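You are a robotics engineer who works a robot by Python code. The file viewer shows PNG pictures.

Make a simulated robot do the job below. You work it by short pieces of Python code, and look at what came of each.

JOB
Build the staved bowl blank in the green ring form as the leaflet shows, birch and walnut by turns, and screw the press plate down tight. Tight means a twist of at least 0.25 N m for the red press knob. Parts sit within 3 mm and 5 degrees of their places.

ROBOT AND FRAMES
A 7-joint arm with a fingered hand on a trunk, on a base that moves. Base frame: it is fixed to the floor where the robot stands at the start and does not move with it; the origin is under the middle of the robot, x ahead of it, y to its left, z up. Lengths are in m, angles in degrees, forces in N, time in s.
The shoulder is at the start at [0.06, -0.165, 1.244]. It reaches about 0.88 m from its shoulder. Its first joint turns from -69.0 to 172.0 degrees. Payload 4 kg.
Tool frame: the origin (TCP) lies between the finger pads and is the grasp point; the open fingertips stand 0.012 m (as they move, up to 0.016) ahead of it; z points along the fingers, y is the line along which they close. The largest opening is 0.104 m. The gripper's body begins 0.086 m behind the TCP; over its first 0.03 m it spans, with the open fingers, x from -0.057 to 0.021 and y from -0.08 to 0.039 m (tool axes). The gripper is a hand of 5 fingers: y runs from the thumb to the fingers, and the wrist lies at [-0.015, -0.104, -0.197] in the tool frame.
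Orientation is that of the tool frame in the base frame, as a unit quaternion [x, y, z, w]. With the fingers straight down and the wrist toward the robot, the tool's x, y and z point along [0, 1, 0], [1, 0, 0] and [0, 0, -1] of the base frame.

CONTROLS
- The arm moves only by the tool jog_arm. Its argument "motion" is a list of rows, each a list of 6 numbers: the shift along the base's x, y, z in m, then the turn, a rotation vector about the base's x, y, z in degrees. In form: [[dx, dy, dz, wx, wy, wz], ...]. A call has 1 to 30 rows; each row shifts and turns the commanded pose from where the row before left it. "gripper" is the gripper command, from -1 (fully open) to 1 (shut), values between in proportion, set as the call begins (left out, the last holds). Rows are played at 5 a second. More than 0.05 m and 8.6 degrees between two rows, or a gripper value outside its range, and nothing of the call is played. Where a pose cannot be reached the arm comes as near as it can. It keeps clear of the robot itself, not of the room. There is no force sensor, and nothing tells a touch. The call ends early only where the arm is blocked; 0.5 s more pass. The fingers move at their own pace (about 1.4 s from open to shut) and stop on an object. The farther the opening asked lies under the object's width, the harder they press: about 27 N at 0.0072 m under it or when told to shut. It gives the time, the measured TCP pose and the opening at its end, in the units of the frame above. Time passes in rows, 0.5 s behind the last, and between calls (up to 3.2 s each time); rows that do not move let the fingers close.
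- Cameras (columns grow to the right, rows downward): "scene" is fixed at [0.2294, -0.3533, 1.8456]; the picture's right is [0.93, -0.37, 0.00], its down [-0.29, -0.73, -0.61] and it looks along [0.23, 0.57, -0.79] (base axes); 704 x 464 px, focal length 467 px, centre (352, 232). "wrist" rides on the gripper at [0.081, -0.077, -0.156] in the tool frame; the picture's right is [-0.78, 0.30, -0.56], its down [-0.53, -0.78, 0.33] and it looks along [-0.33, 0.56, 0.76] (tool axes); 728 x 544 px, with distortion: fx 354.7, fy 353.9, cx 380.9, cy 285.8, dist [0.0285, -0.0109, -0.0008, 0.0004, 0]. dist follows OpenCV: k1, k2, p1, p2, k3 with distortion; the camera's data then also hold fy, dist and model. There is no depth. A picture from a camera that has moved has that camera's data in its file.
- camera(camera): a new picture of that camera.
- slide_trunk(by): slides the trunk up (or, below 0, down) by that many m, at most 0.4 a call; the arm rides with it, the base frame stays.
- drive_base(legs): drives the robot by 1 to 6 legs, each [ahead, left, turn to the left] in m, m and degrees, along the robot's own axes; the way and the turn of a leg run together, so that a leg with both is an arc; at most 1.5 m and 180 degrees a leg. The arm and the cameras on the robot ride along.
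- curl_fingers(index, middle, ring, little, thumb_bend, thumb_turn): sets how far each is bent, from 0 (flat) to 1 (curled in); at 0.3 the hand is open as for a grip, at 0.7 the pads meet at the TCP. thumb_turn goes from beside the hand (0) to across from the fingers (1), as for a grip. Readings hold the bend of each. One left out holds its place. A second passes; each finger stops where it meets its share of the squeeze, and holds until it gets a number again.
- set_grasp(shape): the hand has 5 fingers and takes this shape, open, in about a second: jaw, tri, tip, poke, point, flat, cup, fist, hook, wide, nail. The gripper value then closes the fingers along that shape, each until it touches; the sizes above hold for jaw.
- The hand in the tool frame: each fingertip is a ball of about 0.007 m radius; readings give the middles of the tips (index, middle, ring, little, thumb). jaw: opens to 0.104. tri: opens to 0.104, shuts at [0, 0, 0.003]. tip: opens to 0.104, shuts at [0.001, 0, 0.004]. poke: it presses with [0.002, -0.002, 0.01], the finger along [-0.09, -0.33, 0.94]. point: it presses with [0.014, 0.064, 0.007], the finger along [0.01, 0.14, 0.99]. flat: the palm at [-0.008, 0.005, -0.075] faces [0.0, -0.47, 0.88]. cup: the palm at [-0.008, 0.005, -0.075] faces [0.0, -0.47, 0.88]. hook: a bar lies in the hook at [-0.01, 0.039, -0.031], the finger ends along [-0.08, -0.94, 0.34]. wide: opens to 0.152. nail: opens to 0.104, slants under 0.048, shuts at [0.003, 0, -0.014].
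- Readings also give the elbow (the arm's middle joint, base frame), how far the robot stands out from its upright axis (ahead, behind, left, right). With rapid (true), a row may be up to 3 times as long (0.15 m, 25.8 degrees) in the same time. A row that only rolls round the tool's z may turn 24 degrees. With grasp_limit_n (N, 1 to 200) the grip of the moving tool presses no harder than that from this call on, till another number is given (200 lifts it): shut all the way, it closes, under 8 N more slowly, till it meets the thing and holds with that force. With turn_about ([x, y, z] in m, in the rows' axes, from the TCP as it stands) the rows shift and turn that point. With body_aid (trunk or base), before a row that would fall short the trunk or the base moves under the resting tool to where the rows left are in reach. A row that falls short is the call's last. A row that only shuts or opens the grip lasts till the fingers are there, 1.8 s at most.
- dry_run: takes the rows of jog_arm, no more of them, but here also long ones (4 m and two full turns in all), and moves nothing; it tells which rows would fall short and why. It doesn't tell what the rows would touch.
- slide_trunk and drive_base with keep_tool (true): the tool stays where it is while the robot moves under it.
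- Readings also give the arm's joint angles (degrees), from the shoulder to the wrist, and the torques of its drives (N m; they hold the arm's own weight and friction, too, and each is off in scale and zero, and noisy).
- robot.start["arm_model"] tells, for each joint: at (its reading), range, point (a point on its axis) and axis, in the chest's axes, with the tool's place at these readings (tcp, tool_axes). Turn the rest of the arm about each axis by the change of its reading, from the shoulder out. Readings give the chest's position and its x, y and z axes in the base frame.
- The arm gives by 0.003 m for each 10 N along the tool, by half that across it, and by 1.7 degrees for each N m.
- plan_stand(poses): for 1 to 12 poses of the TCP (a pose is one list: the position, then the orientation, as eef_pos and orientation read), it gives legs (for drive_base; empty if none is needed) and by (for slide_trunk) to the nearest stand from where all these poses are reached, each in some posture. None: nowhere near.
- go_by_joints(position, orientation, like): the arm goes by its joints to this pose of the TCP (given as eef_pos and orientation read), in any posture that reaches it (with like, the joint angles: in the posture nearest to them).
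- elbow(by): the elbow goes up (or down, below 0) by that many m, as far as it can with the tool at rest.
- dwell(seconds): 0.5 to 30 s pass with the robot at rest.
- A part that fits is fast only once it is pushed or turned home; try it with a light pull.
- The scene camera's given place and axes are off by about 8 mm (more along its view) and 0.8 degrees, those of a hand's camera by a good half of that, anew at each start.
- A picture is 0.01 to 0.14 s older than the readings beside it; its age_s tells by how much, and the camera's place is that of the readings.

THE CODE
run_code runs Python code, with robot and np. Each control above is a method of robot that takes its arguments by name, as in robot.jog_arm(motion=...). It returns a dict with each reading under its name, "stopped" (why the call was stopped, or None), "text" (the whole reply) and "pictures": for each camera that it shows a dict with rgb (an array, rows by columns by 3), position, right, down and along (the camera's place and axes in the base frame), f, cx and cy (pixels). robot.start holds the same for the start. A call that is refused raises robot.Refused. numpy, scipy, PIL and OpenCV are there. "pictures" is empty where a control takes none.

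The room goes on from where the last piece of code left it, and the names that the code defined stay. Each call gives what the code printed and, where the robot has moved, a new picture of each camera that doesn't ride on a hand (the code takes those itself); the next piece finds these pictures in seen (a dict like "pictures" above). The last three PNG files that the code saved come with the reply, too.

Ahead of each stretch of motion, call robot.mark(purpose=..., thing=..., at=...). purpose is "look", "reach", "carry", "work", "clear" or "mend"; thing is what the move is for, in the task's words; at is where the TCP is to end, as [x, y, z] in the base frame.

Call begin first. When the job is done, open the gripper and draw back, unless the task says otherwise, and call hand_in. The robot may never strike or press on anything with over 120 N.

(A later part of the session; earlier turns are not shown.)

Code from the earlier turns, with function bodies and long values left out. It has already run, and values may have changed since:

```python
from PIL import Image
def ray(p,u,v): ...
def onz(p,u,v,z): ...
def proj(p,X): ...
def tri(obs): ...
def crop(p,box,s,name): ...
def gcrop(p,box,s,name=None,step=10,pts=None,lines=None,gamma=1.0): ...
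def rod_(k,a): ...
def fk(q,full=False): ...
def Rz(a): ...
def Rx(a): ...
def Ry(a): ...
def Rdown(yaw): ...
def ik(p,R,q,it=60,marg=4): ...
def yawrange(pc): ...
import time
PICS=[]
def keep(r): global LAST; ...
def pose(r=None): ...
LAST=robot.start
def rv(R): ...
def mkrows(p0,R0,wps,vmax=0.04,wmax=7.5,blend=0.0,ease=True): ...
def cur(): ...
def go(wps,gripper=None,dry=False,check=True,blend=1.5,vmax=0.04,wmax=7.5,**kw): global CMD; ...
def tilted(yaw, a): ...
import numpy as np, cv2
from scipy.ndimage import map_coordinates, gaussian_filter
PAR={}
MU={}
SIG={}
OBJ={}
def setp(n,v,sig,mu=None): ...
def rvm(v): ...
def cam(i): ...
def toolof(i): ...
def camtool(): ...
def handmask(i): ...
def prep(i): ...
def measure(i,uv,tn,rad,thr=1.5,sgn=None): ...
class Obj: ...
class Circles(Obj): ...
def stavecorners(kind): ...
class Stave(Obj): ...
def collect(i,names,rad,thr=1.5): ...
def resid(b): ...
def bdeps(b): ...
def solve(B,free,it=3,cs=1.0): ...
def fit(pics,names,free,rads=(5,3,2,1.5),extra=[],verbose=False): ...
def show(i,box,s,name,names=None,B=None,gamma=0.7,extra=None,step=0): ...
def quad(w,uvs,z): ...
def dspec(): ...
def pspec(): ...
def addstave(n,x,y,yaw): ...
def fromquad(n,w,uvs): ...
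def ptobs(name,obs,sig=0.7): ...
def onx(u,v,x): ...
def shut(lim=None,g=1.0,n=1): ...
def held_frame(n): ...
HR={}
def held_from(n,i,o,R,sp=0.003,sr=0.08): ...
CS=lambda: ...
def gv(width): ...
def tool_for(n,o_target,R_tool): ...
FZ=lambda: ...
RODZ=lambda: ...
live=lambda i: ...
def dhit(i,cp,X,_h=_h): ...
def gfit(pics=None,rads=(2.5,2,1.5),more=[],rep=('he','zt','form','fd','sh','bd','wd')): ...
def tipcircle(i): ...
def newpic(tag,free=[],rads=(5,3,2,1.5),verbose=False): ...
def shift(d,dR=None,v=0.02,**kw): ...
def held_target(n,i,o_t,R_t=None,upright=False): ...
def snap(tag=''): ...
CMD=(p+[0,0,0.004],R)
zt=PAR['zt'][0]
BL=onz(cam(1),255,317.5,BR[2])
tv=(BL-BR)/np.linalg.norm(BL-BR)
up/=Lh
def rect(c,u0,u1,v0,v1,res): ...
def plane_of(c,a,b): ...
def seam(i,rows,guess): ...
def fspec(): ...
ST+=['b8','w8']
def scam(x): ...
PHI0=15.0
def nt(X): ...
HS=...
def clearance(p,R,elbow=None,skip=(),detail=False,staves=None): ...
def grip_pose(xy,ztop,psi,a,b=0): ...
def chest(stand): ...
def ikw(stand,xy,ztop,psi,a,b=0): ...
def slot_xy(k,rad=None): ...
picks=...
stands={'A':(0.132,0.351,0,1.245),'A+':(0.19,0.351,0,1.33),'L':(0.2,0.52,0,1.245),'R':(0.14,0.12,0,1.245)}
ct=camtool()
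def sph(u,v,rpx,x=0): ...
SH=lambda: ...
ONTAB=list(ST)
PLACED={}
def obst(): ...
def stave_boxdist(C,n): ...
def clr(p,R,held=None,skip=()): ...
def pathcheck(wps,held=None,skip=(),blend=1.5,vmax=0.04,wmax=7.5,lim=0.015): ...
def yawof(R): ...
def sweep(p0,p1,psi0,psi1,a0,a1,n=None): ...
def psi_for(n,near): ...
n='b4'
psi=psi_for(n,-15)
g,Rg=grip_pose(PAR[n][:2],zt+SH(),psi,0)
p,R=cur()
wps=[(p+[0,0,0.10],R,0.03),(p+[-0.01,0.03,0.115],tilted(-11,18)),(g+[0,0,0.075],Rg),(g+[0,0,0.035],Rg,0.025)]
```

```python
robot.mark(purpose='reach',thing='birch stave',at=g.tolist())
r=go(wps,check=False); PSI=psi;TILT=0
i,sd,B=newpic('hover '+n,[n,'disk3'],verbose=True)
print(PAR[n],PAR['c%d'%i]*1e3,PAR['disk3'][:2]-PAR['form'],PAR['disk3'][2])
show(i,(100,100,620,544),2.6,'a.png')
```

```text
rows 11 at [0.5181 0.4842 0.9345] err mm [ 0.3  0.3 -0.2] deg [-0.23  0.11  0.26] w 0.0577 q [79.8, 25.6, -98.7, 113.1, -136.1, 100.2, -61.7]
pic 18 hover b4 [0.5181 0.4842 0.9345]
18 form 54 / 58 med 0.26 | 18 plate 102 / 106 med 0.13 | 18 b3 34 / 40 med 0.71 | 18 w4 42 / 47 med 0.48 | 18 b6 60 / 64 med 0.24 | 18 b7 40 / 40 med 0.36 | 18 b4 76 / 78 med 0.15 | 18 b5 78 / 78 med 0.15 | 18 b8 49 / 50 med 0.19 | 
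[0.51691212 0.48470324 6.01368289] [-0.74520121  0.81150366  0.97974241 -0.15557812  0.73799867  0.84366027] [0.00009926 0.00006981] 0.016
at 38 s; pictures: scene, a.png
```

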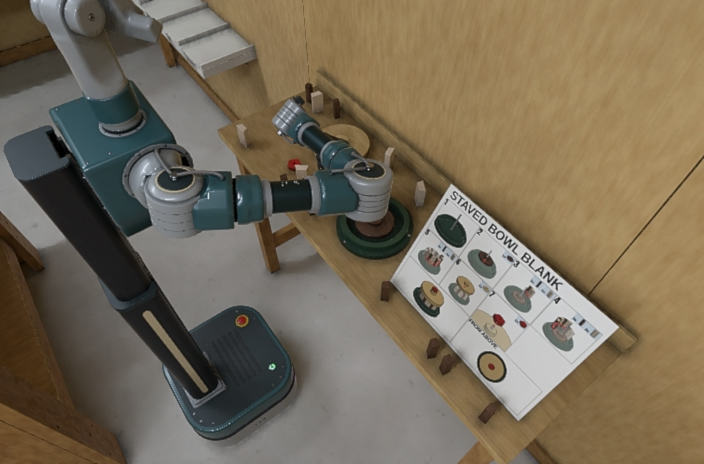

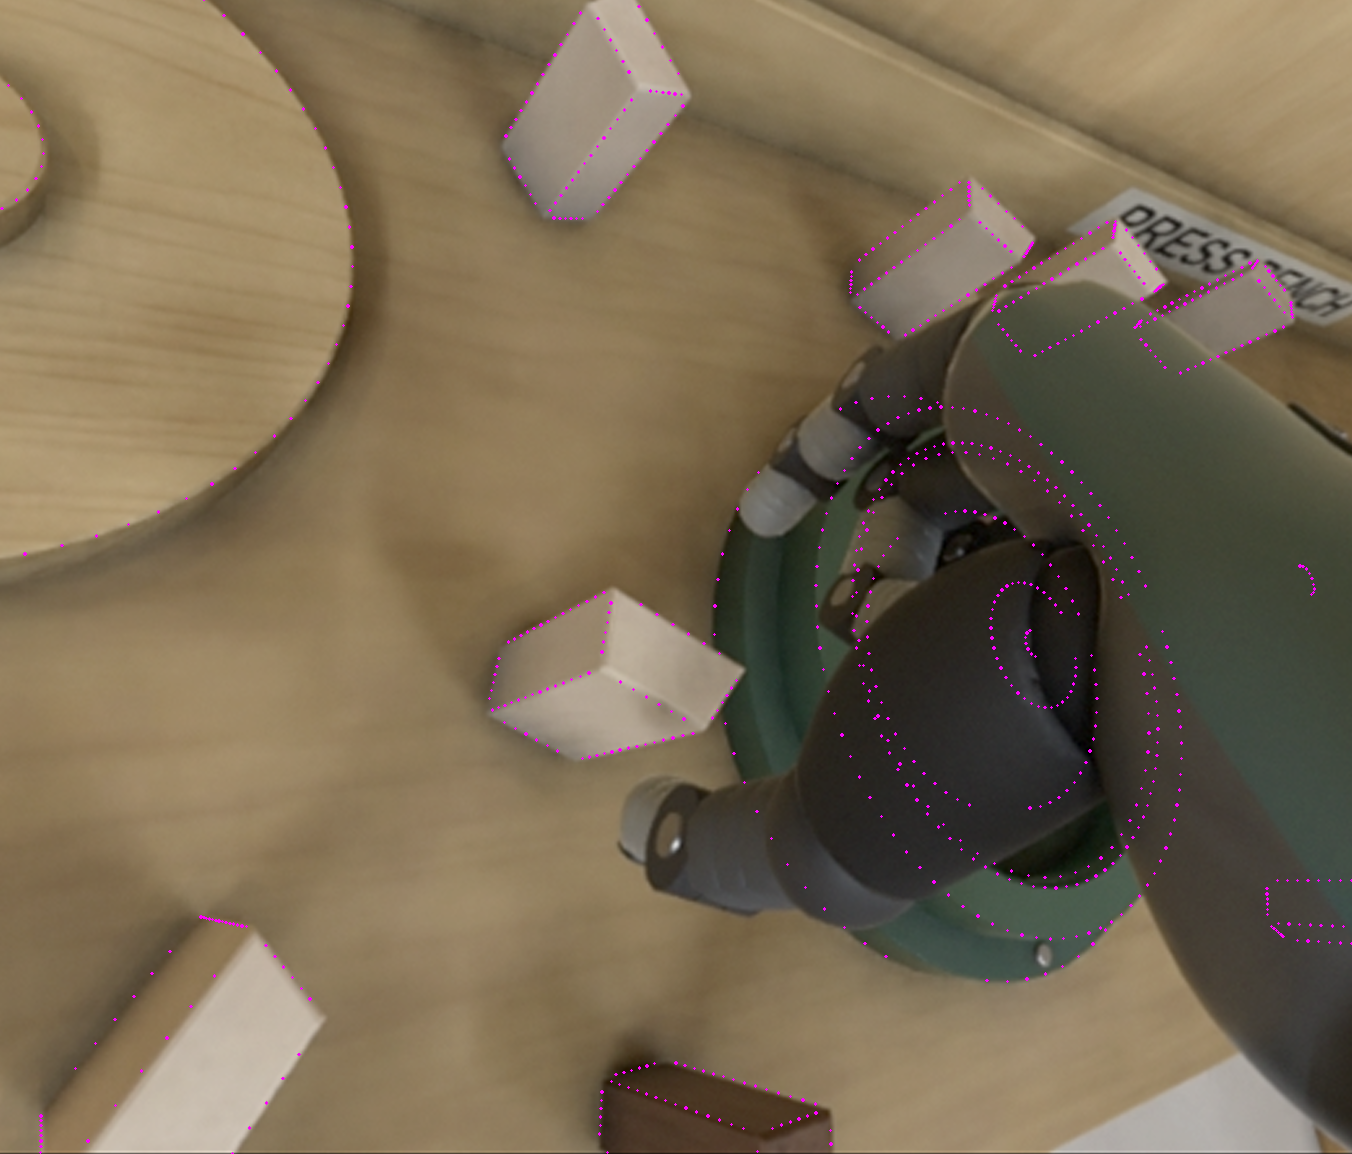

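```python
MU['disk3']=np.r_[PAR['form']+[-0.0004,0.0004],0.017];PAR['disk3']=MU['disk3'].copy()
sd,B=gfit(rads=(2,1.5),rep=('he','zt','form','fd','sh','bd','wd','dd','disk3'))
zt=PAR['zt'][0]
def cmd_for(i,pt_t,Rt_t):
    """command that takes the tool from where picture i shows it to the wanted pose"""
    pt,Rt=toolof(i); p,Rc=PICS[i]['cmd']; return p+(np.array(pt_t)-pt),Rt_t@Rt.T@Rc
def grab(n,i,force=9,op=0.032,b=0,rows=4):
    global PSI,CMD
    PSI=psi_for(n,PSI); g,Rg=grip_pose(PAR[n][:2],zt+SH(),PSI,TILT,b); p,R=cmd_for(i,g,Rg)
    robot.mark(purpose='reach',thing=('birch' if n[0]=='b' else 'walnut')+' stave',at=p.tolist())
    r=go([(p+[0,0,0.022],R,0.010),(p,R,0.012)],gripper=gv(op),grasp_limit_n=200,check=False,blend=1.2)
    j,sd,B=newpic('at '+n,[])
    pt,Rt=toolof(j); print('grip error mm (tool)',(Rt.T@(g-pt)*1e3).round(1),r['fingertips'][0],r['fingertips'][4])
    return j
def pinch(n,force=9,rows=4):
    r=shut(force,n=rows)
    k=len(PICS); OBJ[n].active=(lambda i,k=k:i<k)
    if n in ONTAB: ONTAB.remove(n)
    w=snap('pinch '+n); cam(k); SIG['c%d'%k][:3]=0.0013
    sd,B=fit([k],live(k),['c%d'%k])
    h='h'+n; o,R=OBJ[n].frame(k); held_from(h,k,o,R,0.0015,0.04)
    OBJ[h]=Stave(n[0],held_frame(h),[h]); OBJ[h].active=(lambda i,k=k:i>=k)
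    sd,B=fit([k],[h],[h],rads=(4,3,2,1.5),verbose=True)
    o2,R2=OBJ[h].frame(k); print('moved mm',((o2-o)*1e3).round(2),'deg',rv(R2@R.T).round(2),'sd',(sd[h]*1e3).round(2))
    return k
j=grab(n,18)
k=pinch(n)
show(k,(270,250,470,450),6,'a.png')
```

```text
he [ 0.59  2.33 -0.76 -1.27 -1.31 -3.12] [0.39 0.43 1.19 0.71 0.71 0.9 ]
zt [842.2] [1.27]
form [565.25 327.97] [0.81 0.51]
fd [ 77.42  91.91  36.28 105.08  15.94  74.51  16.8  132.92] [0.1  0.12 0.16 0.15 0.24 0.11 0.01 0.33]
sh [67.16] [0.1]
bd [28.94 38.23 18.25] [0.06 0.08 0.04]
wd [14.52 19.23 18.65] [0.11 0.07 0.05]
dd [53.16 11.66 21.81 26.67  4.63] [0.14 0.41 0.06 0.35 0.03]
disk3 [564.72 328.41  17.28] [0.85 0.52 0.56]
rows 5 at [0.5158 0.4843 0.8998] err mm [-1.7  0.4  0.3] deg [-0.17  0.22 -0.03] w 0.0293 q [76.8, 24.7, -101.3, 110.7, -139.5, 97.8, -60.0]
pic 19 at b4 [0.5158 0.4843 0.8998]
grip error mm (tool) [-0.2  1.3  0.4] [-0.0004, 0.0231, 0.0042] [0.0003, -0.0235, 0.0034]
t 41.3 w 0.0155 tips [0.0006, 0.013, 0.0043] [0.0003, -0.016, 0.0033] bend [0.65, 1.0, 1.0, 1.0, 0.63, 1.0]
pic 20 pinch b4 [0.5159 0.4843 0.9   ]
20 hb4 56 / 58 med 0.18 | 
moved mm [-0.71  0.07 -1.59] deg [0.7  0.61 0.04] sd [0.3  0.37 1.   3.72 3.69 7.04]
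at 41 s; pictures: scene, a.png
```

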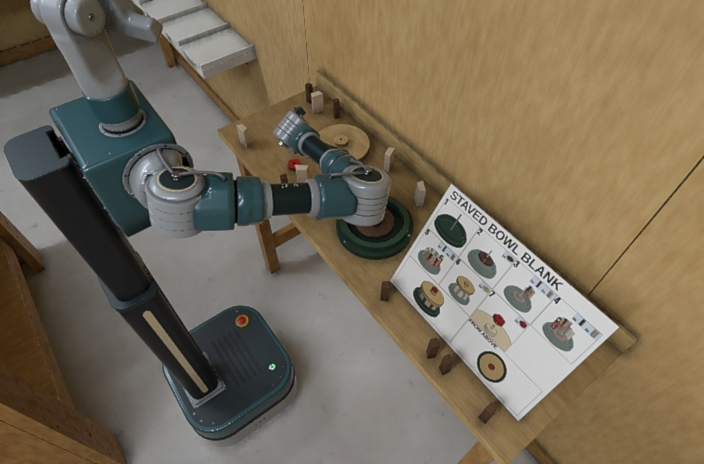

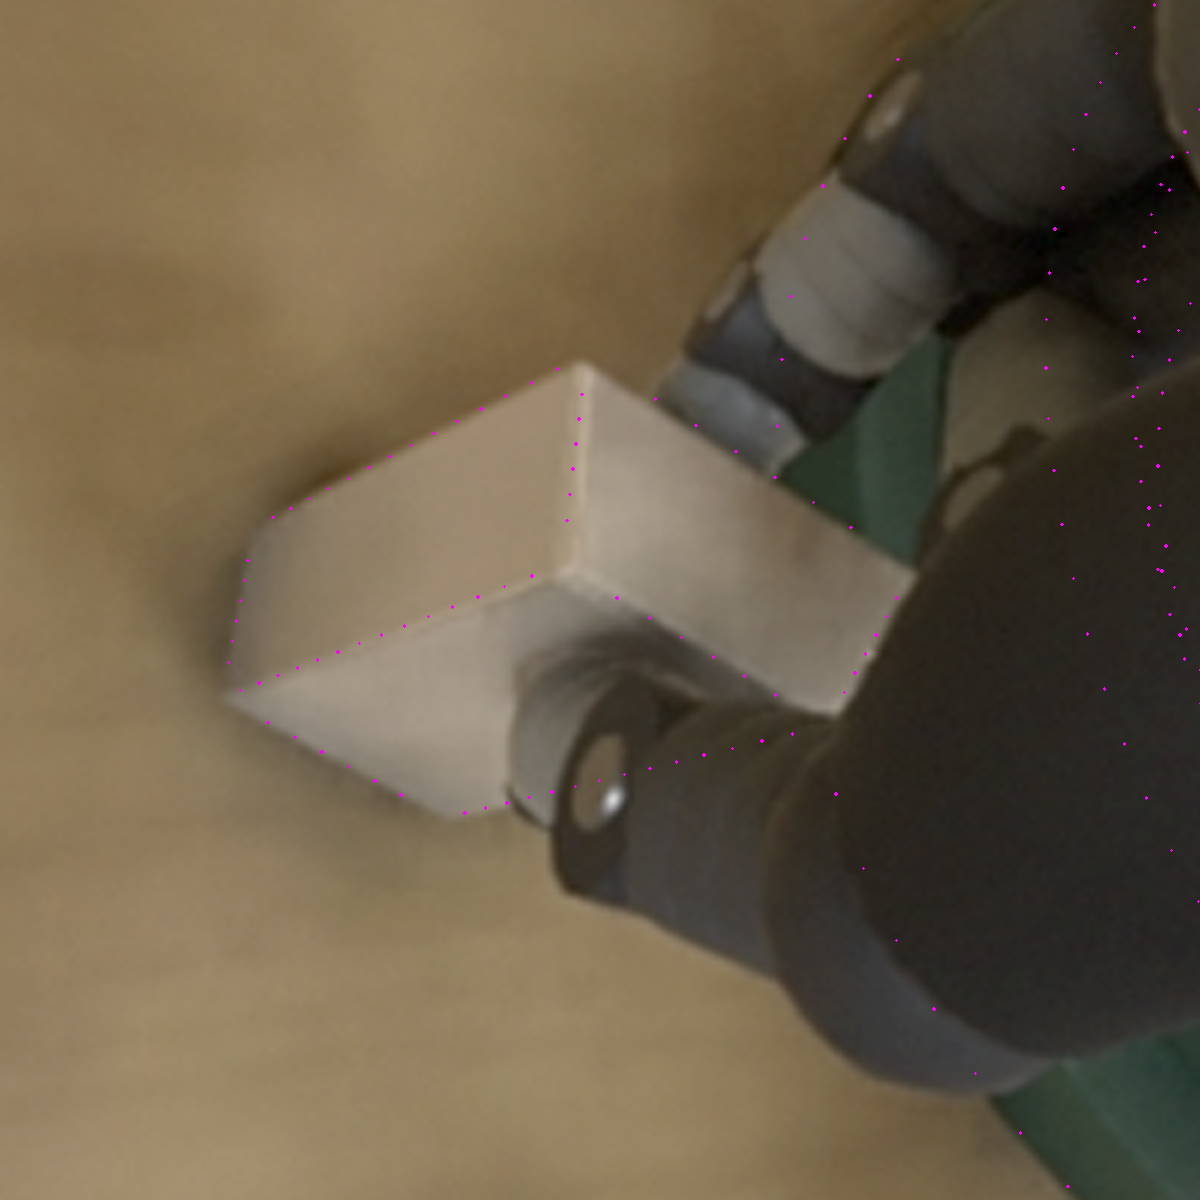

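```python
SIG['hb4'][:3]=[0.003,0.003,0.00025]; sd,B=fit([k],['hb4'],['hb4'],rads=(2,1.5)); print((PAR['hb4']-MU['hb4'])*1e3)
RADB,RADW=0.0625,0.0641
def slot(k,dr=0,dt=0,dz=0):
    a=PHI0+22.5*k; R=Rz(a); return np.r_[PAR['form'],FZ()]+R@[(RADB if k%2==0 else RADW)+dr,dt,dz],R
def tool_at(h,o,R):
    """true tool pose that puts held thing h at (o,R)"""
    Rt=R@(rvm(PAR[h][3:])@HR[h]).T; return o-Rt@PAR[h][:3],Rt
def report(h,i,k):
    o,R=OBJ[h].frame(i); o0,R0=slot(k); e=R0.T@(o-o0)*1e3; top=R0.T@(o+R[:,2]*SH()-o0)*1e3
    print('%s slot %d: foot rad %.2f tan %.2f z %.2f | top rad %.2f tan %.2f | yaw %.2f'%(h,k,*e,*top[:2],rv(R0.T@R)[2])); return e
def carry(n,k,psi1,via=None,zc=0.945,dt=0.0,dr=0.0,dzh=0.0235,run=True,blend=1.8):
    global PSI
    h='h'+n; p,R=cur(); ph,Rh=tool_at(h,*slot(k,dr,dt,dzh)); lift=zc+(ph[2]-FZ()-dzh)
    D=Rh@tilted(psi1,TILT).T
    pts=[np.r_[p[:2],lift]]+[np.r_[v[:2],v[2] if len(v)>2 else lift] for v in (via or [])]+[np.r_[ph[:2],lift]]
    L=np.r_[0,np.cumsum([np.linalg.norm(pts[j+1]-pts[j]) for j in range(len(pts)-1)])]; L/=L[-1]
    wps=[(p+[0,0,0.015],R,0.015),(pts[0],R,0.035)]
    for j in range(len(pts)-1):
        wps+=sweep(pts[j],pts[j+1],PSI+(psi1-PSI)*L[j],PSI+(psi1-PSI)*L[j+1],TILT,TILT)
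    wps[-1]=(wps[-1][0],Rh); wps+=[(ph+[0,0,0.015],Rh,0.028),(ph,Rh,0.012)]
    ok,c=pathcheck(wps,held=h,blend=blend)
    if not run or not ok: return None
    robot.mark(purpose='carry',thing=('birch' if n[0]=='b' else 'walnut')+' stave',at=tool_at(h,*slot(k))[0].tolist())
    r=go(wps,check=False,blend=blend); PSI=psi1
    i,sd,B=newpic('over slot %d'%k,[h],verbose=True); report(h,i,k); print('in hand change',((PAR[h]-MU[h])*1e3).round(1))
    return i
i=carry('b4',0,15,via=[(0.60,0.42)])
show(i,(200,200,520,500),4,'a.png')
```

```text
[ 0.29658638 -1.22667845  0.0600968  10.06022111  5.56145905  1.2781385 ]
path 13 rows; reach True  {'rod': (np.float64(10.8), 12), 'h-ring': (np.float64(3.9), 12)}
rows 13 at [0.6255 0.3456 0.9417] err mm [-0.6  1.6  0.7] deg [-0.11  0.18  0.01] w 0.0155 q [84.2, 56.3, -101.2, 110.6, -135.0, 59.0, -110.2]
pic 21 over slot 0 [0.6255 0.3456 0.9417]
21 form 123 / 131 med 0.16 | 21 plate 16 / 16 med 0.43 | 21 b6 58 / 60 med 0.25 | 21 b5 58 / 58 med 0.12 | 21 disk3 57 / 60 med 0.43 | 21 hb4 55 / 57 med 0.18 | 
hb4 slot 0: foot rad -0.69 tan 1.30 z 24.26 | top rad -0.11 tan -0.02 | yaw -0.64
in hand change [ 1.  -1.5 -0.  16.4 25.4 13.5]
at 44 s; pictures: scene, a.png
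```

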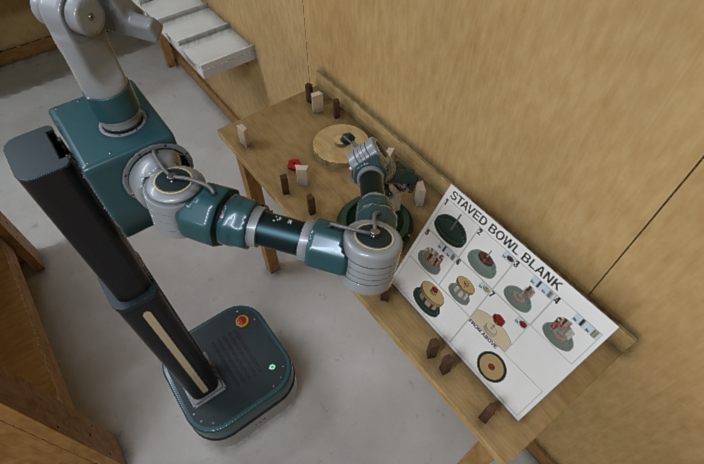

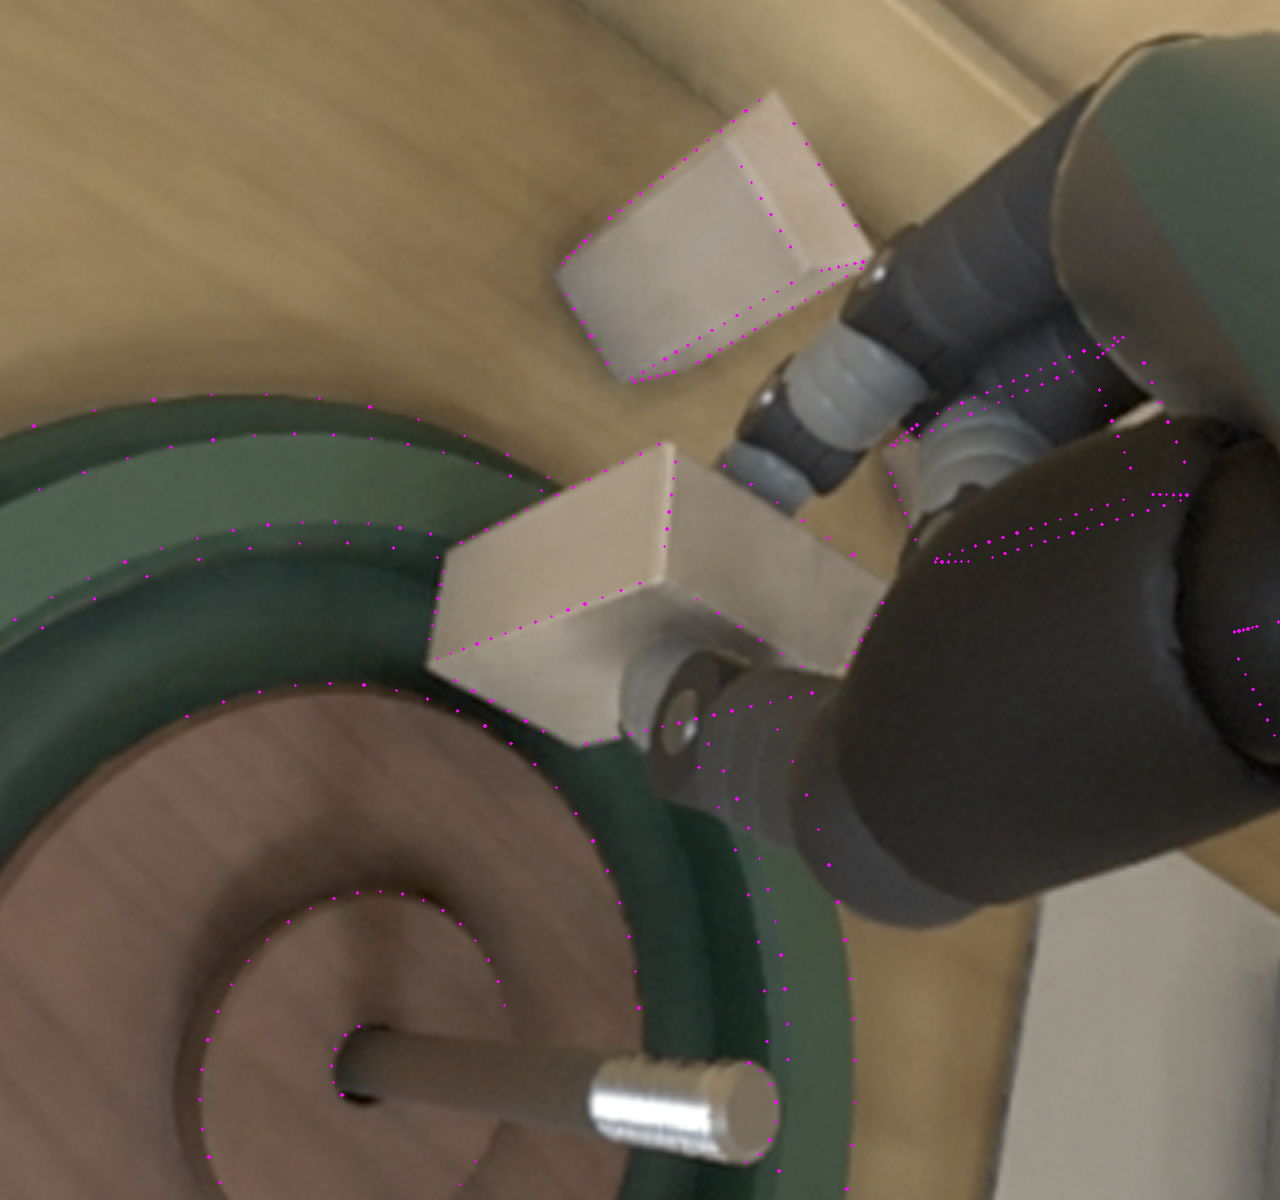

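```python
def lower(n,i,k,dz,dr=0,dt=0,first=None,v=0.006,gain=1.0):
    h='h'+n; o,R=OBJ[h].frame(i); z0=o[2]-FZ(); wps=[]
    if first is not None:
        p,Rc=held_target(h,i,*slot(k,dr,dt if len(first)<2 else first[1],first[0])); wps.append((p,Rc,0.002))
    p,Rc=held_target(h,i,*slot(k,dr,dt,dz)); wps.append((p,Rc,v))
    r=go(wps,check=False,blend=1.0)
    j,sd,B=newpic('in slot %d'%k,[h]); report(h,j,k); print('in hand change',((PAR[h]-MU[h])*1e3).round(1),'tq',r['joint torques'])
    return j
print(LAST['joint torques'])
j=lower('b4',i,0,0.005,first=(0.022,))
show(j,(200,200,520,500),4,'a.png')
```

```text
[14.78, -0.22, 7.73, 1.0, -0.8, -0.11, -0.01]
rows 5 at [0.626  0.344  0.9212] err mm [-0.3  0.1 -0.6] deg [-0.1   0.1  -0.31] w 0.0155 q [82.0, 55.5, -102.0, 109.8, -138.8, 58.1, -108.8]
pic 22 in slot 0 [0.626  0.344  0.9212]
hb4 slot 0: foot rad 1.53 tan -0.56 z 5.09 | top rad -0.06 tan -1.07 | yaw 2.43
in hand change [  1.1   0.2   0.   -7.1  30.8 -31.9] tq [14.98, -0.32, 7.55, 1.35, -0.81, -0.06, -0.02]
at 46 s; pictures: scene, a.png
```

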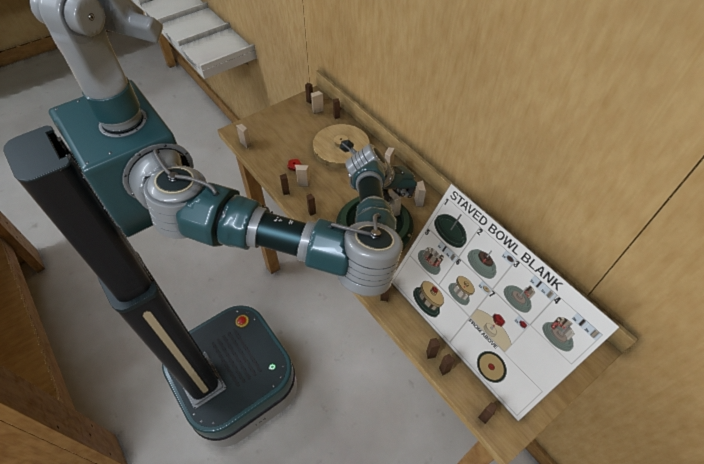

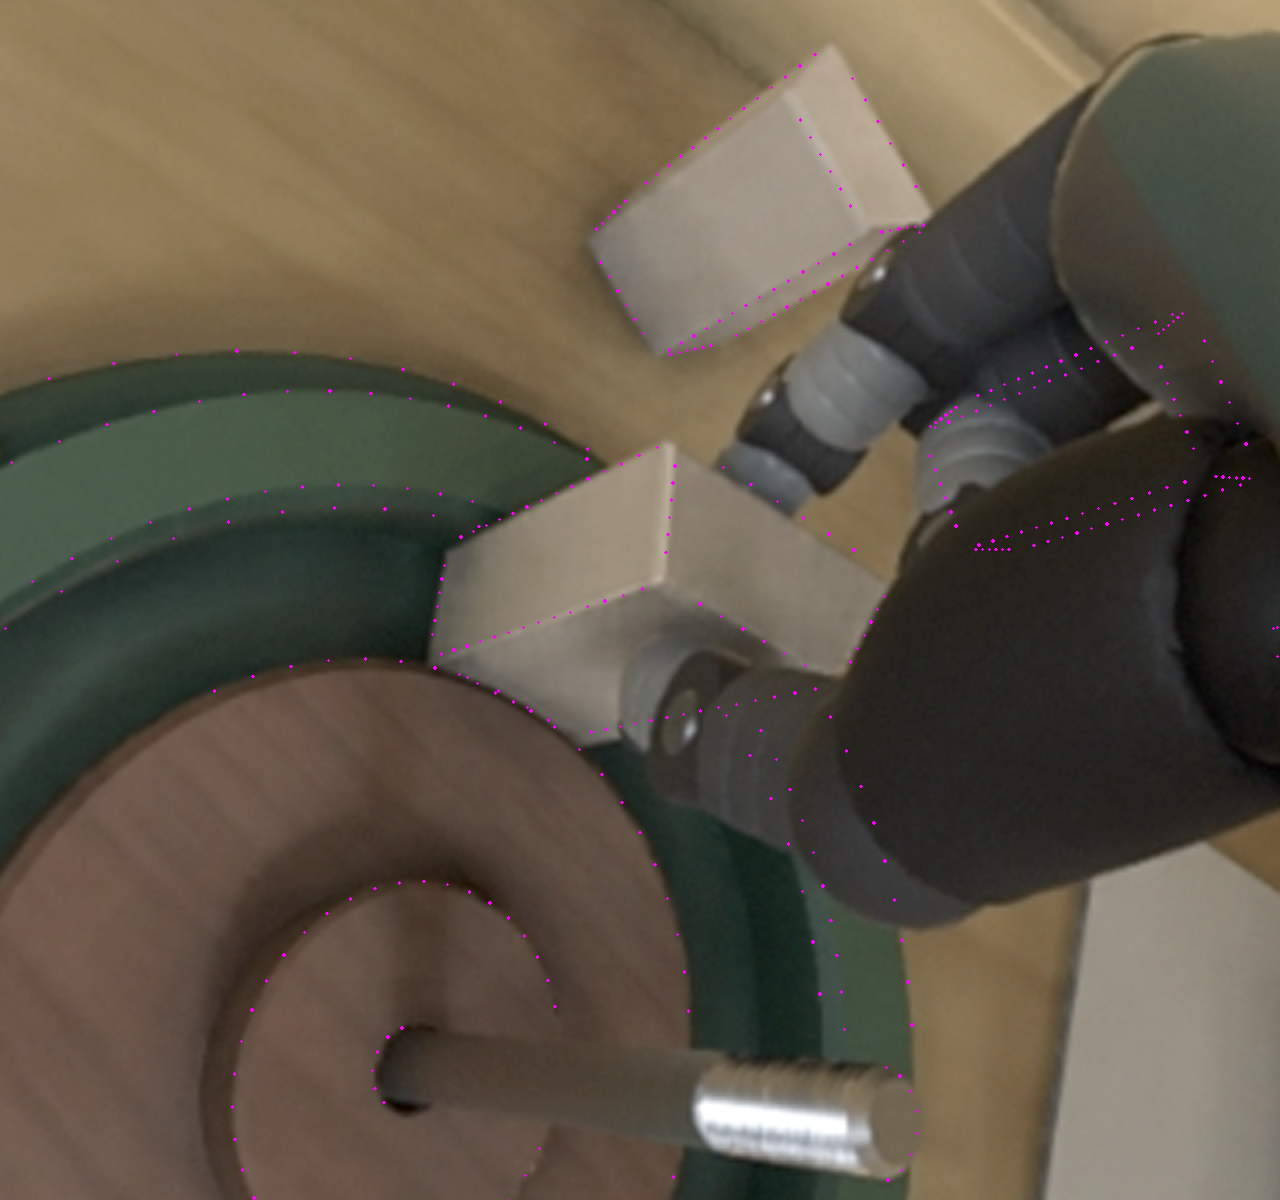

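```python
def disk3hit(i,cp,X):
    o,R=OBJ['disk3'].frame(i); Y=X-o; c=cp-o; H=np.zeros(len(X),bool); r0=np.hypot(Y[:,0],Y[:,1])
    own=(np.abs(r0-PAR['dd'][0])<1e-5)|(np.abs(r0-PAR['dd'][2])<1e-5)|(np.abs(r0-PAR['dd'][4])<1e-5)
    for z,rr in ((0.011,0.0553),(0.0267,0.0235)):
        t=(z-Y[:,2])/(c[2]-Y[:,2]); q=Y+t[:,None]*(c-Y); H|=(Y[:,2]<z)&(np.hypot(q[:,0],q[:,1])<rr)
    return H&~own
OBJ['disk3'].hit=disk3hit
_fh=Circles.hit
def formhit(i,cp,X):
    H=_fh(OBJ['form'],i,cp,X); o=np.r_[PAR['form'],PAR['zt']]; Y=X-o; c=cp-o; r0=np.hypot(Y[:,0],Y[:,1])
    own=np.any([np.abs(r0-v)<1e-6 for v in PAR['fd'][[0,1,3,5]]],0)
    z=0.0345; t=(z-Y[:,2])/(c[2]-Y[:,2]); q=Y+t[:,None]*(c-Y); rq=np.hypot(q[:,0],q[:,1])
    return H|((Y[:,2]<z)&(rq>0.0728)&(rq<0.093)&~own&(r0<0.08))
OBJ['form'].hit=formhit
def hold_prior(h,sp=0.001,sr=0.015):
    MU[h]=PAR[h].copy(); SIG[h][:]=[sp,sp,0.0002,sr,sr,sr]
PAR['hb4']=MU['hb4']+np.array([1,-1.5,0,16.4,25.4,13.5])*1e-3
sd,B=fit([21],live(21),['hb4','c21'],rads=(2,1.5)); hold_prior('hb4')
sd,B=fit([22],live(22),['hb4','c22'],rads=(2,1.5,1.5)); report('hb4',22,0); print((PAR['hb4']-MU['hb4'])*1e3)
j=lower('b4',22,0,-0.0005,v=0.003)
show(j,(270,270,470,440),6,'a.png')
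```

```text
hb4 slot 0: foot rad -0.13 tan -0.70 z 5.10 | top rad -0.20 tan -0.79 | yaw -0.58
[ 0.00295784  0.03233171  0.00177509 -0.2339022  -0.33523393  6.02974713]
rows 3 at [0.6259 0.346  0.917 ] err mm [-0.4  1.3  0.8] deg [ 0.07 -0.01 -0.22] w 0.0155 q [81.5, 55.3, -102.1, 109.4, -139.3, 57.3, -108.9]
pic 23 in slot 0 [0.6259 0.346  0.917 ]
hb4 slot 0: foot rad 0.21 tan 0.42 z 0.35 | top rad 0.43 tan -0.22 | yaw 0.64
in hand change [-0.1  0.1 -0.   5.7  5.7 -6.7] tq [13.16, -0.75, 6.66, 1.67, -0.35, 0.02, -0.05]
at 47 s; pictures: scene, a.png
```

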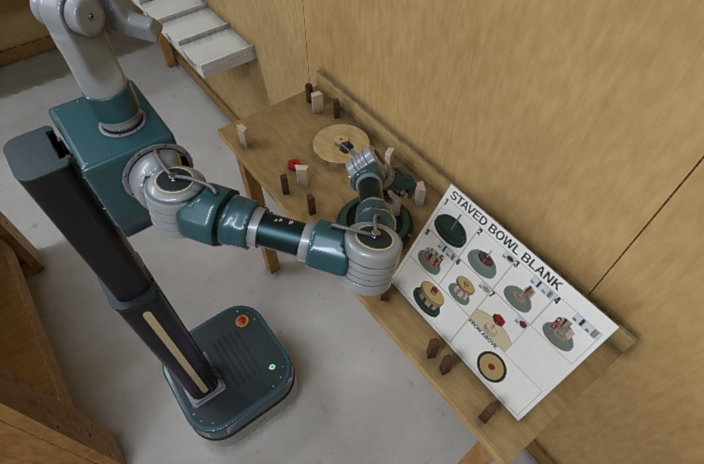

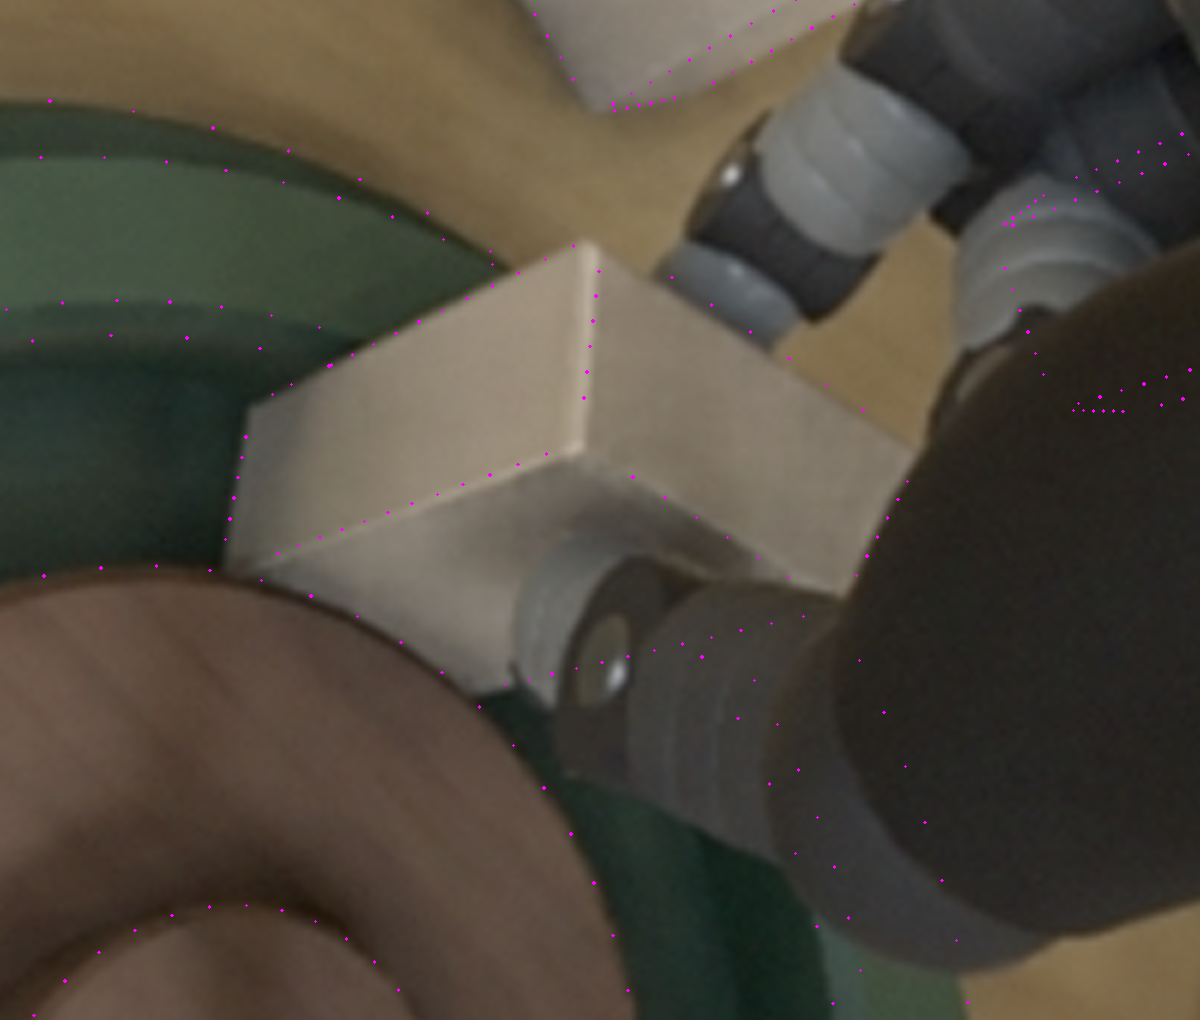

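```python
def handmask(i,thumb_only=False):
    w=PICS[i]; key='maskT' if thumb_only else 'mask2'
    if key in w: return w[key]
    m=np.zeros((544,728),np.uint8); ft=np.array(w['rd']['fingertips']); uv=proj(camtool(),ft); s=(-ft[4][1]-0.0135)/0.0125
    cv2.fillPoly(m,[np.int32([(459,240),(478,207),(522,203),(728,315),(728,544),(588,544),(523,405+3*s),(447,421+18*s),(406,380+12*s),(412,352+12*s),(424,330+6*s),(445,313+4*s),(459,290)])],1)
    def caps(a,b,ra,rb):
        for t in np.linspace(0,1,25): cv2.circle(m,tuple(int(round(x)) for x in np.array(a)*(1-t)+np.array(b)*t),int(round(ra*(1-t)+rb*t)),1,-1)
    s2=min(s,3); ip=uv[4]+np.array([9+3*s2,6+1.5*min(s,1.5)-4*max(s-2,0)]); mcp=np.array([428+0*s,391+21*min(s,1)+4*max(s-1,0)])
    caps(mcp,ip,34,22);caps(ip,uv[4],22,18)
    if not thumb_only:
        mid=(np.array([470,235])+uv[0])/2+np.array([-8,-8])
        caps((470,235),mid,27,23);caps(mid,uv[0],23,16)
        cv2.fillPoly(m,[np.int32([(412,338),(422,285),(445,262),(470,250),(470,330),(425,355)])],1)
        if w['rd']['shape']!='tip':
            for k in (1,2,3): caps((470,280),uv[k],25,17)
    w[key]=m; return m
def stave_w(ob,i,cp):
    N,Q=ob.faces(i); d=cp-Q; f=(N*d).sum(1)/np.linalg.norm(d,axis=1); out=[]
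    for a,b,f1,f2,n_ in ob.E: out+=[0.45 if min(f[f1],f[f2])>0 else 1.0]*n_
    return np.array(out)
def collect(i,names,rad,thr=1.5):
    c=cam(i); out=[]
    for n in names:
        ob=OBJ[n]
        if not ob.on(i): continue
        P,T=ob.pts(i); v=ob.vis(i,c['position'])&((P-c['position'])@c['along']>0.05)
        Pc=(P-c['position'])@c['R']; v&=np.hypot(Pc[:,0],Pc[:,1])<1.45*Pc[:,2]
        if v.sum()==0: continue
        uv=proj(c,P); v&=(uv[:,0]>5)&(uv[:,0]<722)&(uv[:,1]>5)&(uv[:,1]<538)
        if v.sum()==0: continue
        near=False
        if isinstance(ob,Stave):
            pt,Rt=toolof(i); L=Rt.T@(P.mean(0)-pt); near=np.hypot(L[0],L[1])<0.02 and L[2]<0.04
        m=handmask(i,near)
        iu=np.clip(np.nan_to_num(uv),0,[727,543]).astype(int); v&=m[iu[:,1],iu[:,0]]==0
        if v.sum()<3: continue
        for n2,o2 in OBJ.items():
            if o2.on(i) and (n2!=n or isinstance(ob,Circles)): v[v]&=~o2.hit(i,c['position'],P[v]) if v.any() else v[v]
        idx=np.where(v)[0]
        if len(idx)<3: continue
        tn=proj(c,P[idx]+1e-4*T[idx])-uv[idx]; tn/=np.linalg.norm(tn,axis=1)[:,None]
        q,nr,ok,g=measure(i,uv[idx],tn,rad,thr)
        ww=stave_w(ob,i,c['position'])[idx] if isinstance(ob,Stave) else np.ones(len(idx))
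        if ok.sum()>=3: out.append(dict(i=i,n=n,idx=idx[ok],uv=q[ok],nr=nr[ok],w=ww[ok]*np.minimum(1,np.sqrt(g[ok]/6))/0.6,nv=len(idx)))
    return out
def ringfit(pics=None):
    for k,n in sorted(PLACED.items()): report(n,len(PICS)-1,k)
def release(n,j,k,op=0.031,up=0.0007):
    global CMD
    h='h'+n; p,R=cur(); robot.mark(purpose='clear',thing=('birch' if n[0]=='b' else 'walnut')+' stave',at=p.tolist())
    r=keep(robot.jog_arm(motion=[[0,0,up,0,0,0],[0]*6],gripper=gv(op),grasp_limit_n=200)); CMD=(p+[0,0,up],R)
    m=len(PICS); a0=OBJ[h].active; OBJ[h].active=(lambda i,a0=a0,m=m:a0(i) and i<m)
    o,Rr=OBJ[h].frame(j); o0,R0=slot(k); e=R0.T@(o+Rr[:,2]*0.02-o0); pn='p'+n
    setp(pn,[e[0],e[1],0,0,0,np.radians(rv(R0.T@Rr)[2])],[0.001,0.0015,0.0003,0.004,0.004,0.03])
    def fr(i,pn=pn,k=k):
        o0,R0=slot(k); return o0+R0@PAR[pn][:3],R0@rvm(PAR[pn][3:])
    OBJ[pn]=Stave(n[0],fr,[pn,'form','zt']); OBJ[pn].active=(lambda i,m=m:i>=m); PLACED[k]=pn
    near=[PLACED[q] for q in PLACED if min((q-k)%16,(k-q)%16)<=1]
    for q in near:
        if q!=pn: MU[q]=PAR[q].copy(); MU[q][2:5]=0; SIG[q][:]=[0.0004,0.0006,0.0002,0.003,0.003,0.012]
    i,sd,B=newpic('let go %d'%k,near,rads=(3,2,1.5))
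    for q,nn in PLACED.items():
        if nn in near: report(nn,i,q)
    print('w',r['gripper_width']); return i
i=release('b4',j,0)
a=PICS[i]['rgb'].copy(); 
im=show(i,(270,270,470,460),6,None); mm=cv2.resize(handmask(i,True)[270:460,270:470],im.size,interpolation=cv2.INTER_NEAREST); b=np.array(im); b[cv2.Canny(mm*255,50,100)>0]=(0,255,0); Image.fromarray(b).save('a.png')
```

```text
pic 24 let go 0 [0.6251 0.3453 0.916 ]
pb4 slot 0: foot rad 0.06 tan -0.21 z 0.01 | top rad 0.06 tan -0.33 | yaw 1.11
w 0.0317
at 48 s; pictures: scene, a.png
```

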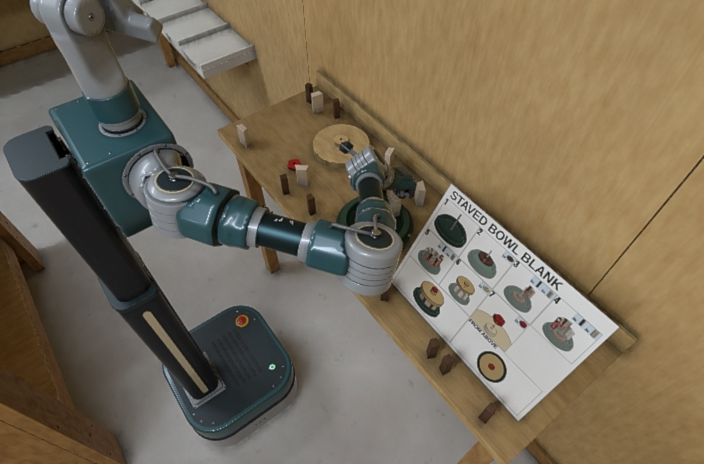

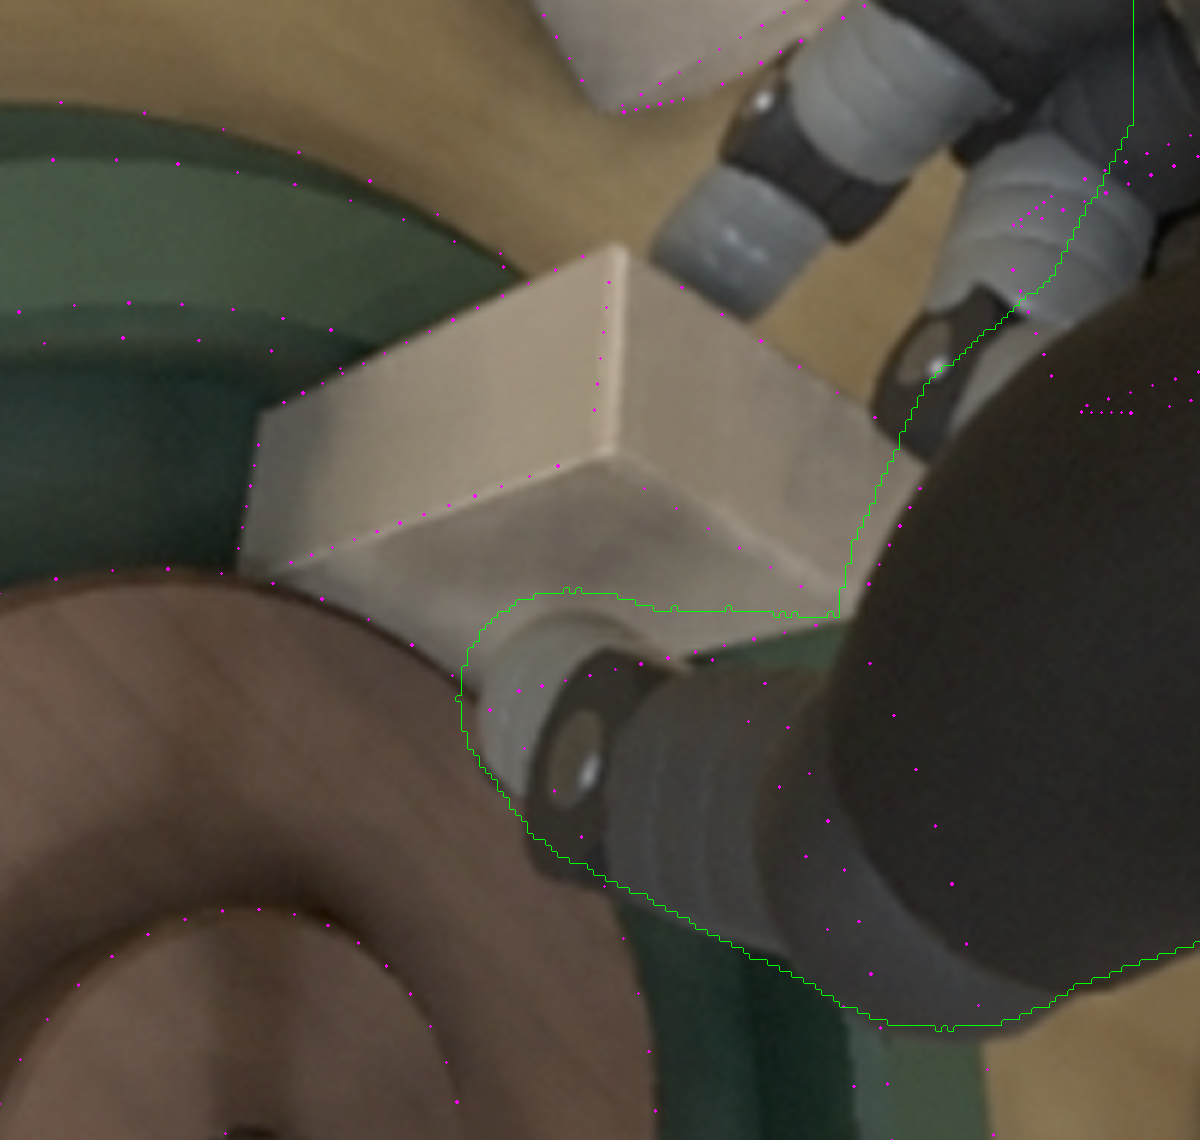

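```python
def measure_c(i,uv,tn,rad,thr=1.0):
    sm=prep(i); nr=np.stack([tn[:,1],-tn[:,0]],1); ds=0.25; W=max(3.0,rad+1)
    s=np.arange(-W-0.5,W+0.5+1e-6,ds); prof=0
    for t in (-2,-1,0,1,2):
        q=uv[:,None,:]+s[None,:,None]*nr[:,None,:]+t*tn[:,None,:]
        prof=prof+np.stack([map_coordinates(sm[k],[q[...,1],q[...,0]],order=1,mode='nearest') for k in range(3)],-1)/5
    g=np.linalg.norm((prof[:,4:]-prof[:,:-4])/(4*ds),axis=-1)/np.sqrt(3); ss=s[2:-2]
    gm=g.max(1); wv=np.maximum(g-0.2*gm[:,None]-0.3,0)**0.7*np.clip((W+0.2-np.abs(ss))/0.8,0,1)[None]
    cen=(wv*ss).sum(1)/np.maximum(wv.sum(1),1e-6)
    return uv+cen[:,None]*nr,nr,gm>thr,gm
import inspect
def collect(i,names,rad,thr=1.5):
    c=cam(i); out=[]
    for n in names:
        ob=OBJ[n]
        if not ob.on(i): continue
        P,T=ob.pts(i); v=ob.vis(i,c['position'])&((P-c['position'])@c['along']>0.05)
        Pc=(P-c['position'])@c['R']; v&=np.hypot(Pc[:,0],Pc[:,1])<1.45*Pc[:,2]
        if v.sum()==0: continue
        uv=proj(c,P); v&=(uv[:,0]>5)&(uv[:,0]<722)&(uv[:,1]>5)&(uv[:,1]<538)
        if v.sum()==0: continue
        near=False
        if isinstance(ob,Stave):
            pt,Rt=toolof(i); L=Rt.T@(P.mean(0)-pt); near=np.hypot(L[0],L[1])<0.02 and L[2]<0.04
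        m=handmask(i,near)
        iu=np.clip(np.nan_to_num(uv),0,[727,543]).astype(int); v&=m[iu[:,1],iu[:,0]]==0
        if v.sum()<3: continue
        for n2,o2 in OBJ.items():
            if v.any() and o2.on(i) and (n2!=n or isinstance(ob,Circles)): v[v.copy()]=~o2.hit(i,c['position'],P[v])
        idx=np.where(v)[0]
        if len(idx)<3: continue
        tn=proj(c,P[idx]+1e-4*T[idx])-uv[idx]; tn/=np.linalg.norm(tn,axis=1)[:,None]
        q,nr,ok,g=measure(i,uv[idx],tn,rad,thr); ww=np.ones(len(idx))
        if isinstance(ob,Stave):
            ww=stave_w(ob,i,c['position'])[idx]; s=ww<1
            if s.any(): q[s],_,ok[s],g[s]=measure_c(i,uv[idx][s],tn[s],rad); ww[s]=0.7
        if ok.sum()>=3: out.append(dict(i=i,n=n,idx=idx[ok],uv=q[ok],nr=nr[ok],w=ww[ok]*np.minimum(1,np.sqrt(g[ok]/6))/0.6,nv=len(idx)))
    return out
OBJ['hb4'].active=lambda i:21<=i<=22
SIG['fd'][6]=0.001; OBJ['pb4'].deps.append('fd'); SIG['hb4'][2]=0.001
t0=time.time(); sd,B=gfit(rads=(2,1.5,1.5),rep=('he','zt','form','fd','fc','sh','bd','wd','dd','disk3','pb4')); print(time.time()-t0); zt=PAR['zt'][0]
for i in (21,22): report('hb4',i,0)
report('pb4',24,0)
ims=[show(24,(290,290,440,410),5,None),show(19,(290,290,440,410),5,None)]
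im=Image.new('RGB',(sum(x.width for x in ims),ims[0].height)); [im.paste(x,(k*x.width,0)) for k,x in enumerate(ims)]; im.save('a.png')
```

```text
he [ 0.49  2.66 -0.15 -0.34 -1.3  -3.35] [0.36 0.38 0.78 0.6  0.6  0.79]
zt [841.62] [0.84]
form [565.58 327.95] [0.58 0.44]
fd [ 77.46  91.95  36.27 105.12  15.84  74.7   17.51 133.49] [0.09 0.1  0.13 0.12 0.19 0.09 0.74 0.2 ]
fc [34.02] [0.17]
sh [67.37] [0.08]
bd [28.72 38.36 18.31] [0.06 0.06 0.03]
wd [14.14 19.25 18.68] [0.12 0.06 0.05]
dd [53.18 11.54 21.77 26.52  4.62] [0.1  0.31 0.04 0.27 0.03]
disk3 [564.67 328.42  18.19] [0.58 0.45 0.23]
pb4 [-0.15 -0.1   0.06  4.04  0.75 41.35] [ 0.44  0.29  0.29  2.97  3.2  10.79]
19.032475471496582
hb4 slot 0: foot rad -1.15 tan 1.53 z 24.74 | top rad -0.92 tan 0.55 | yaw 0.11
hb4 slot 0: foot rad -0.68 tan -0.45 z 5.69 | top rad -1.13 tan -0.19 | yaw 0.57
pb4 slot 0: foot rad -0.15 tan -0.10 z 0.06 | top rad -0.09 tan -0.37 | yaw 2.37
at 48 s; pictures: a.png
```

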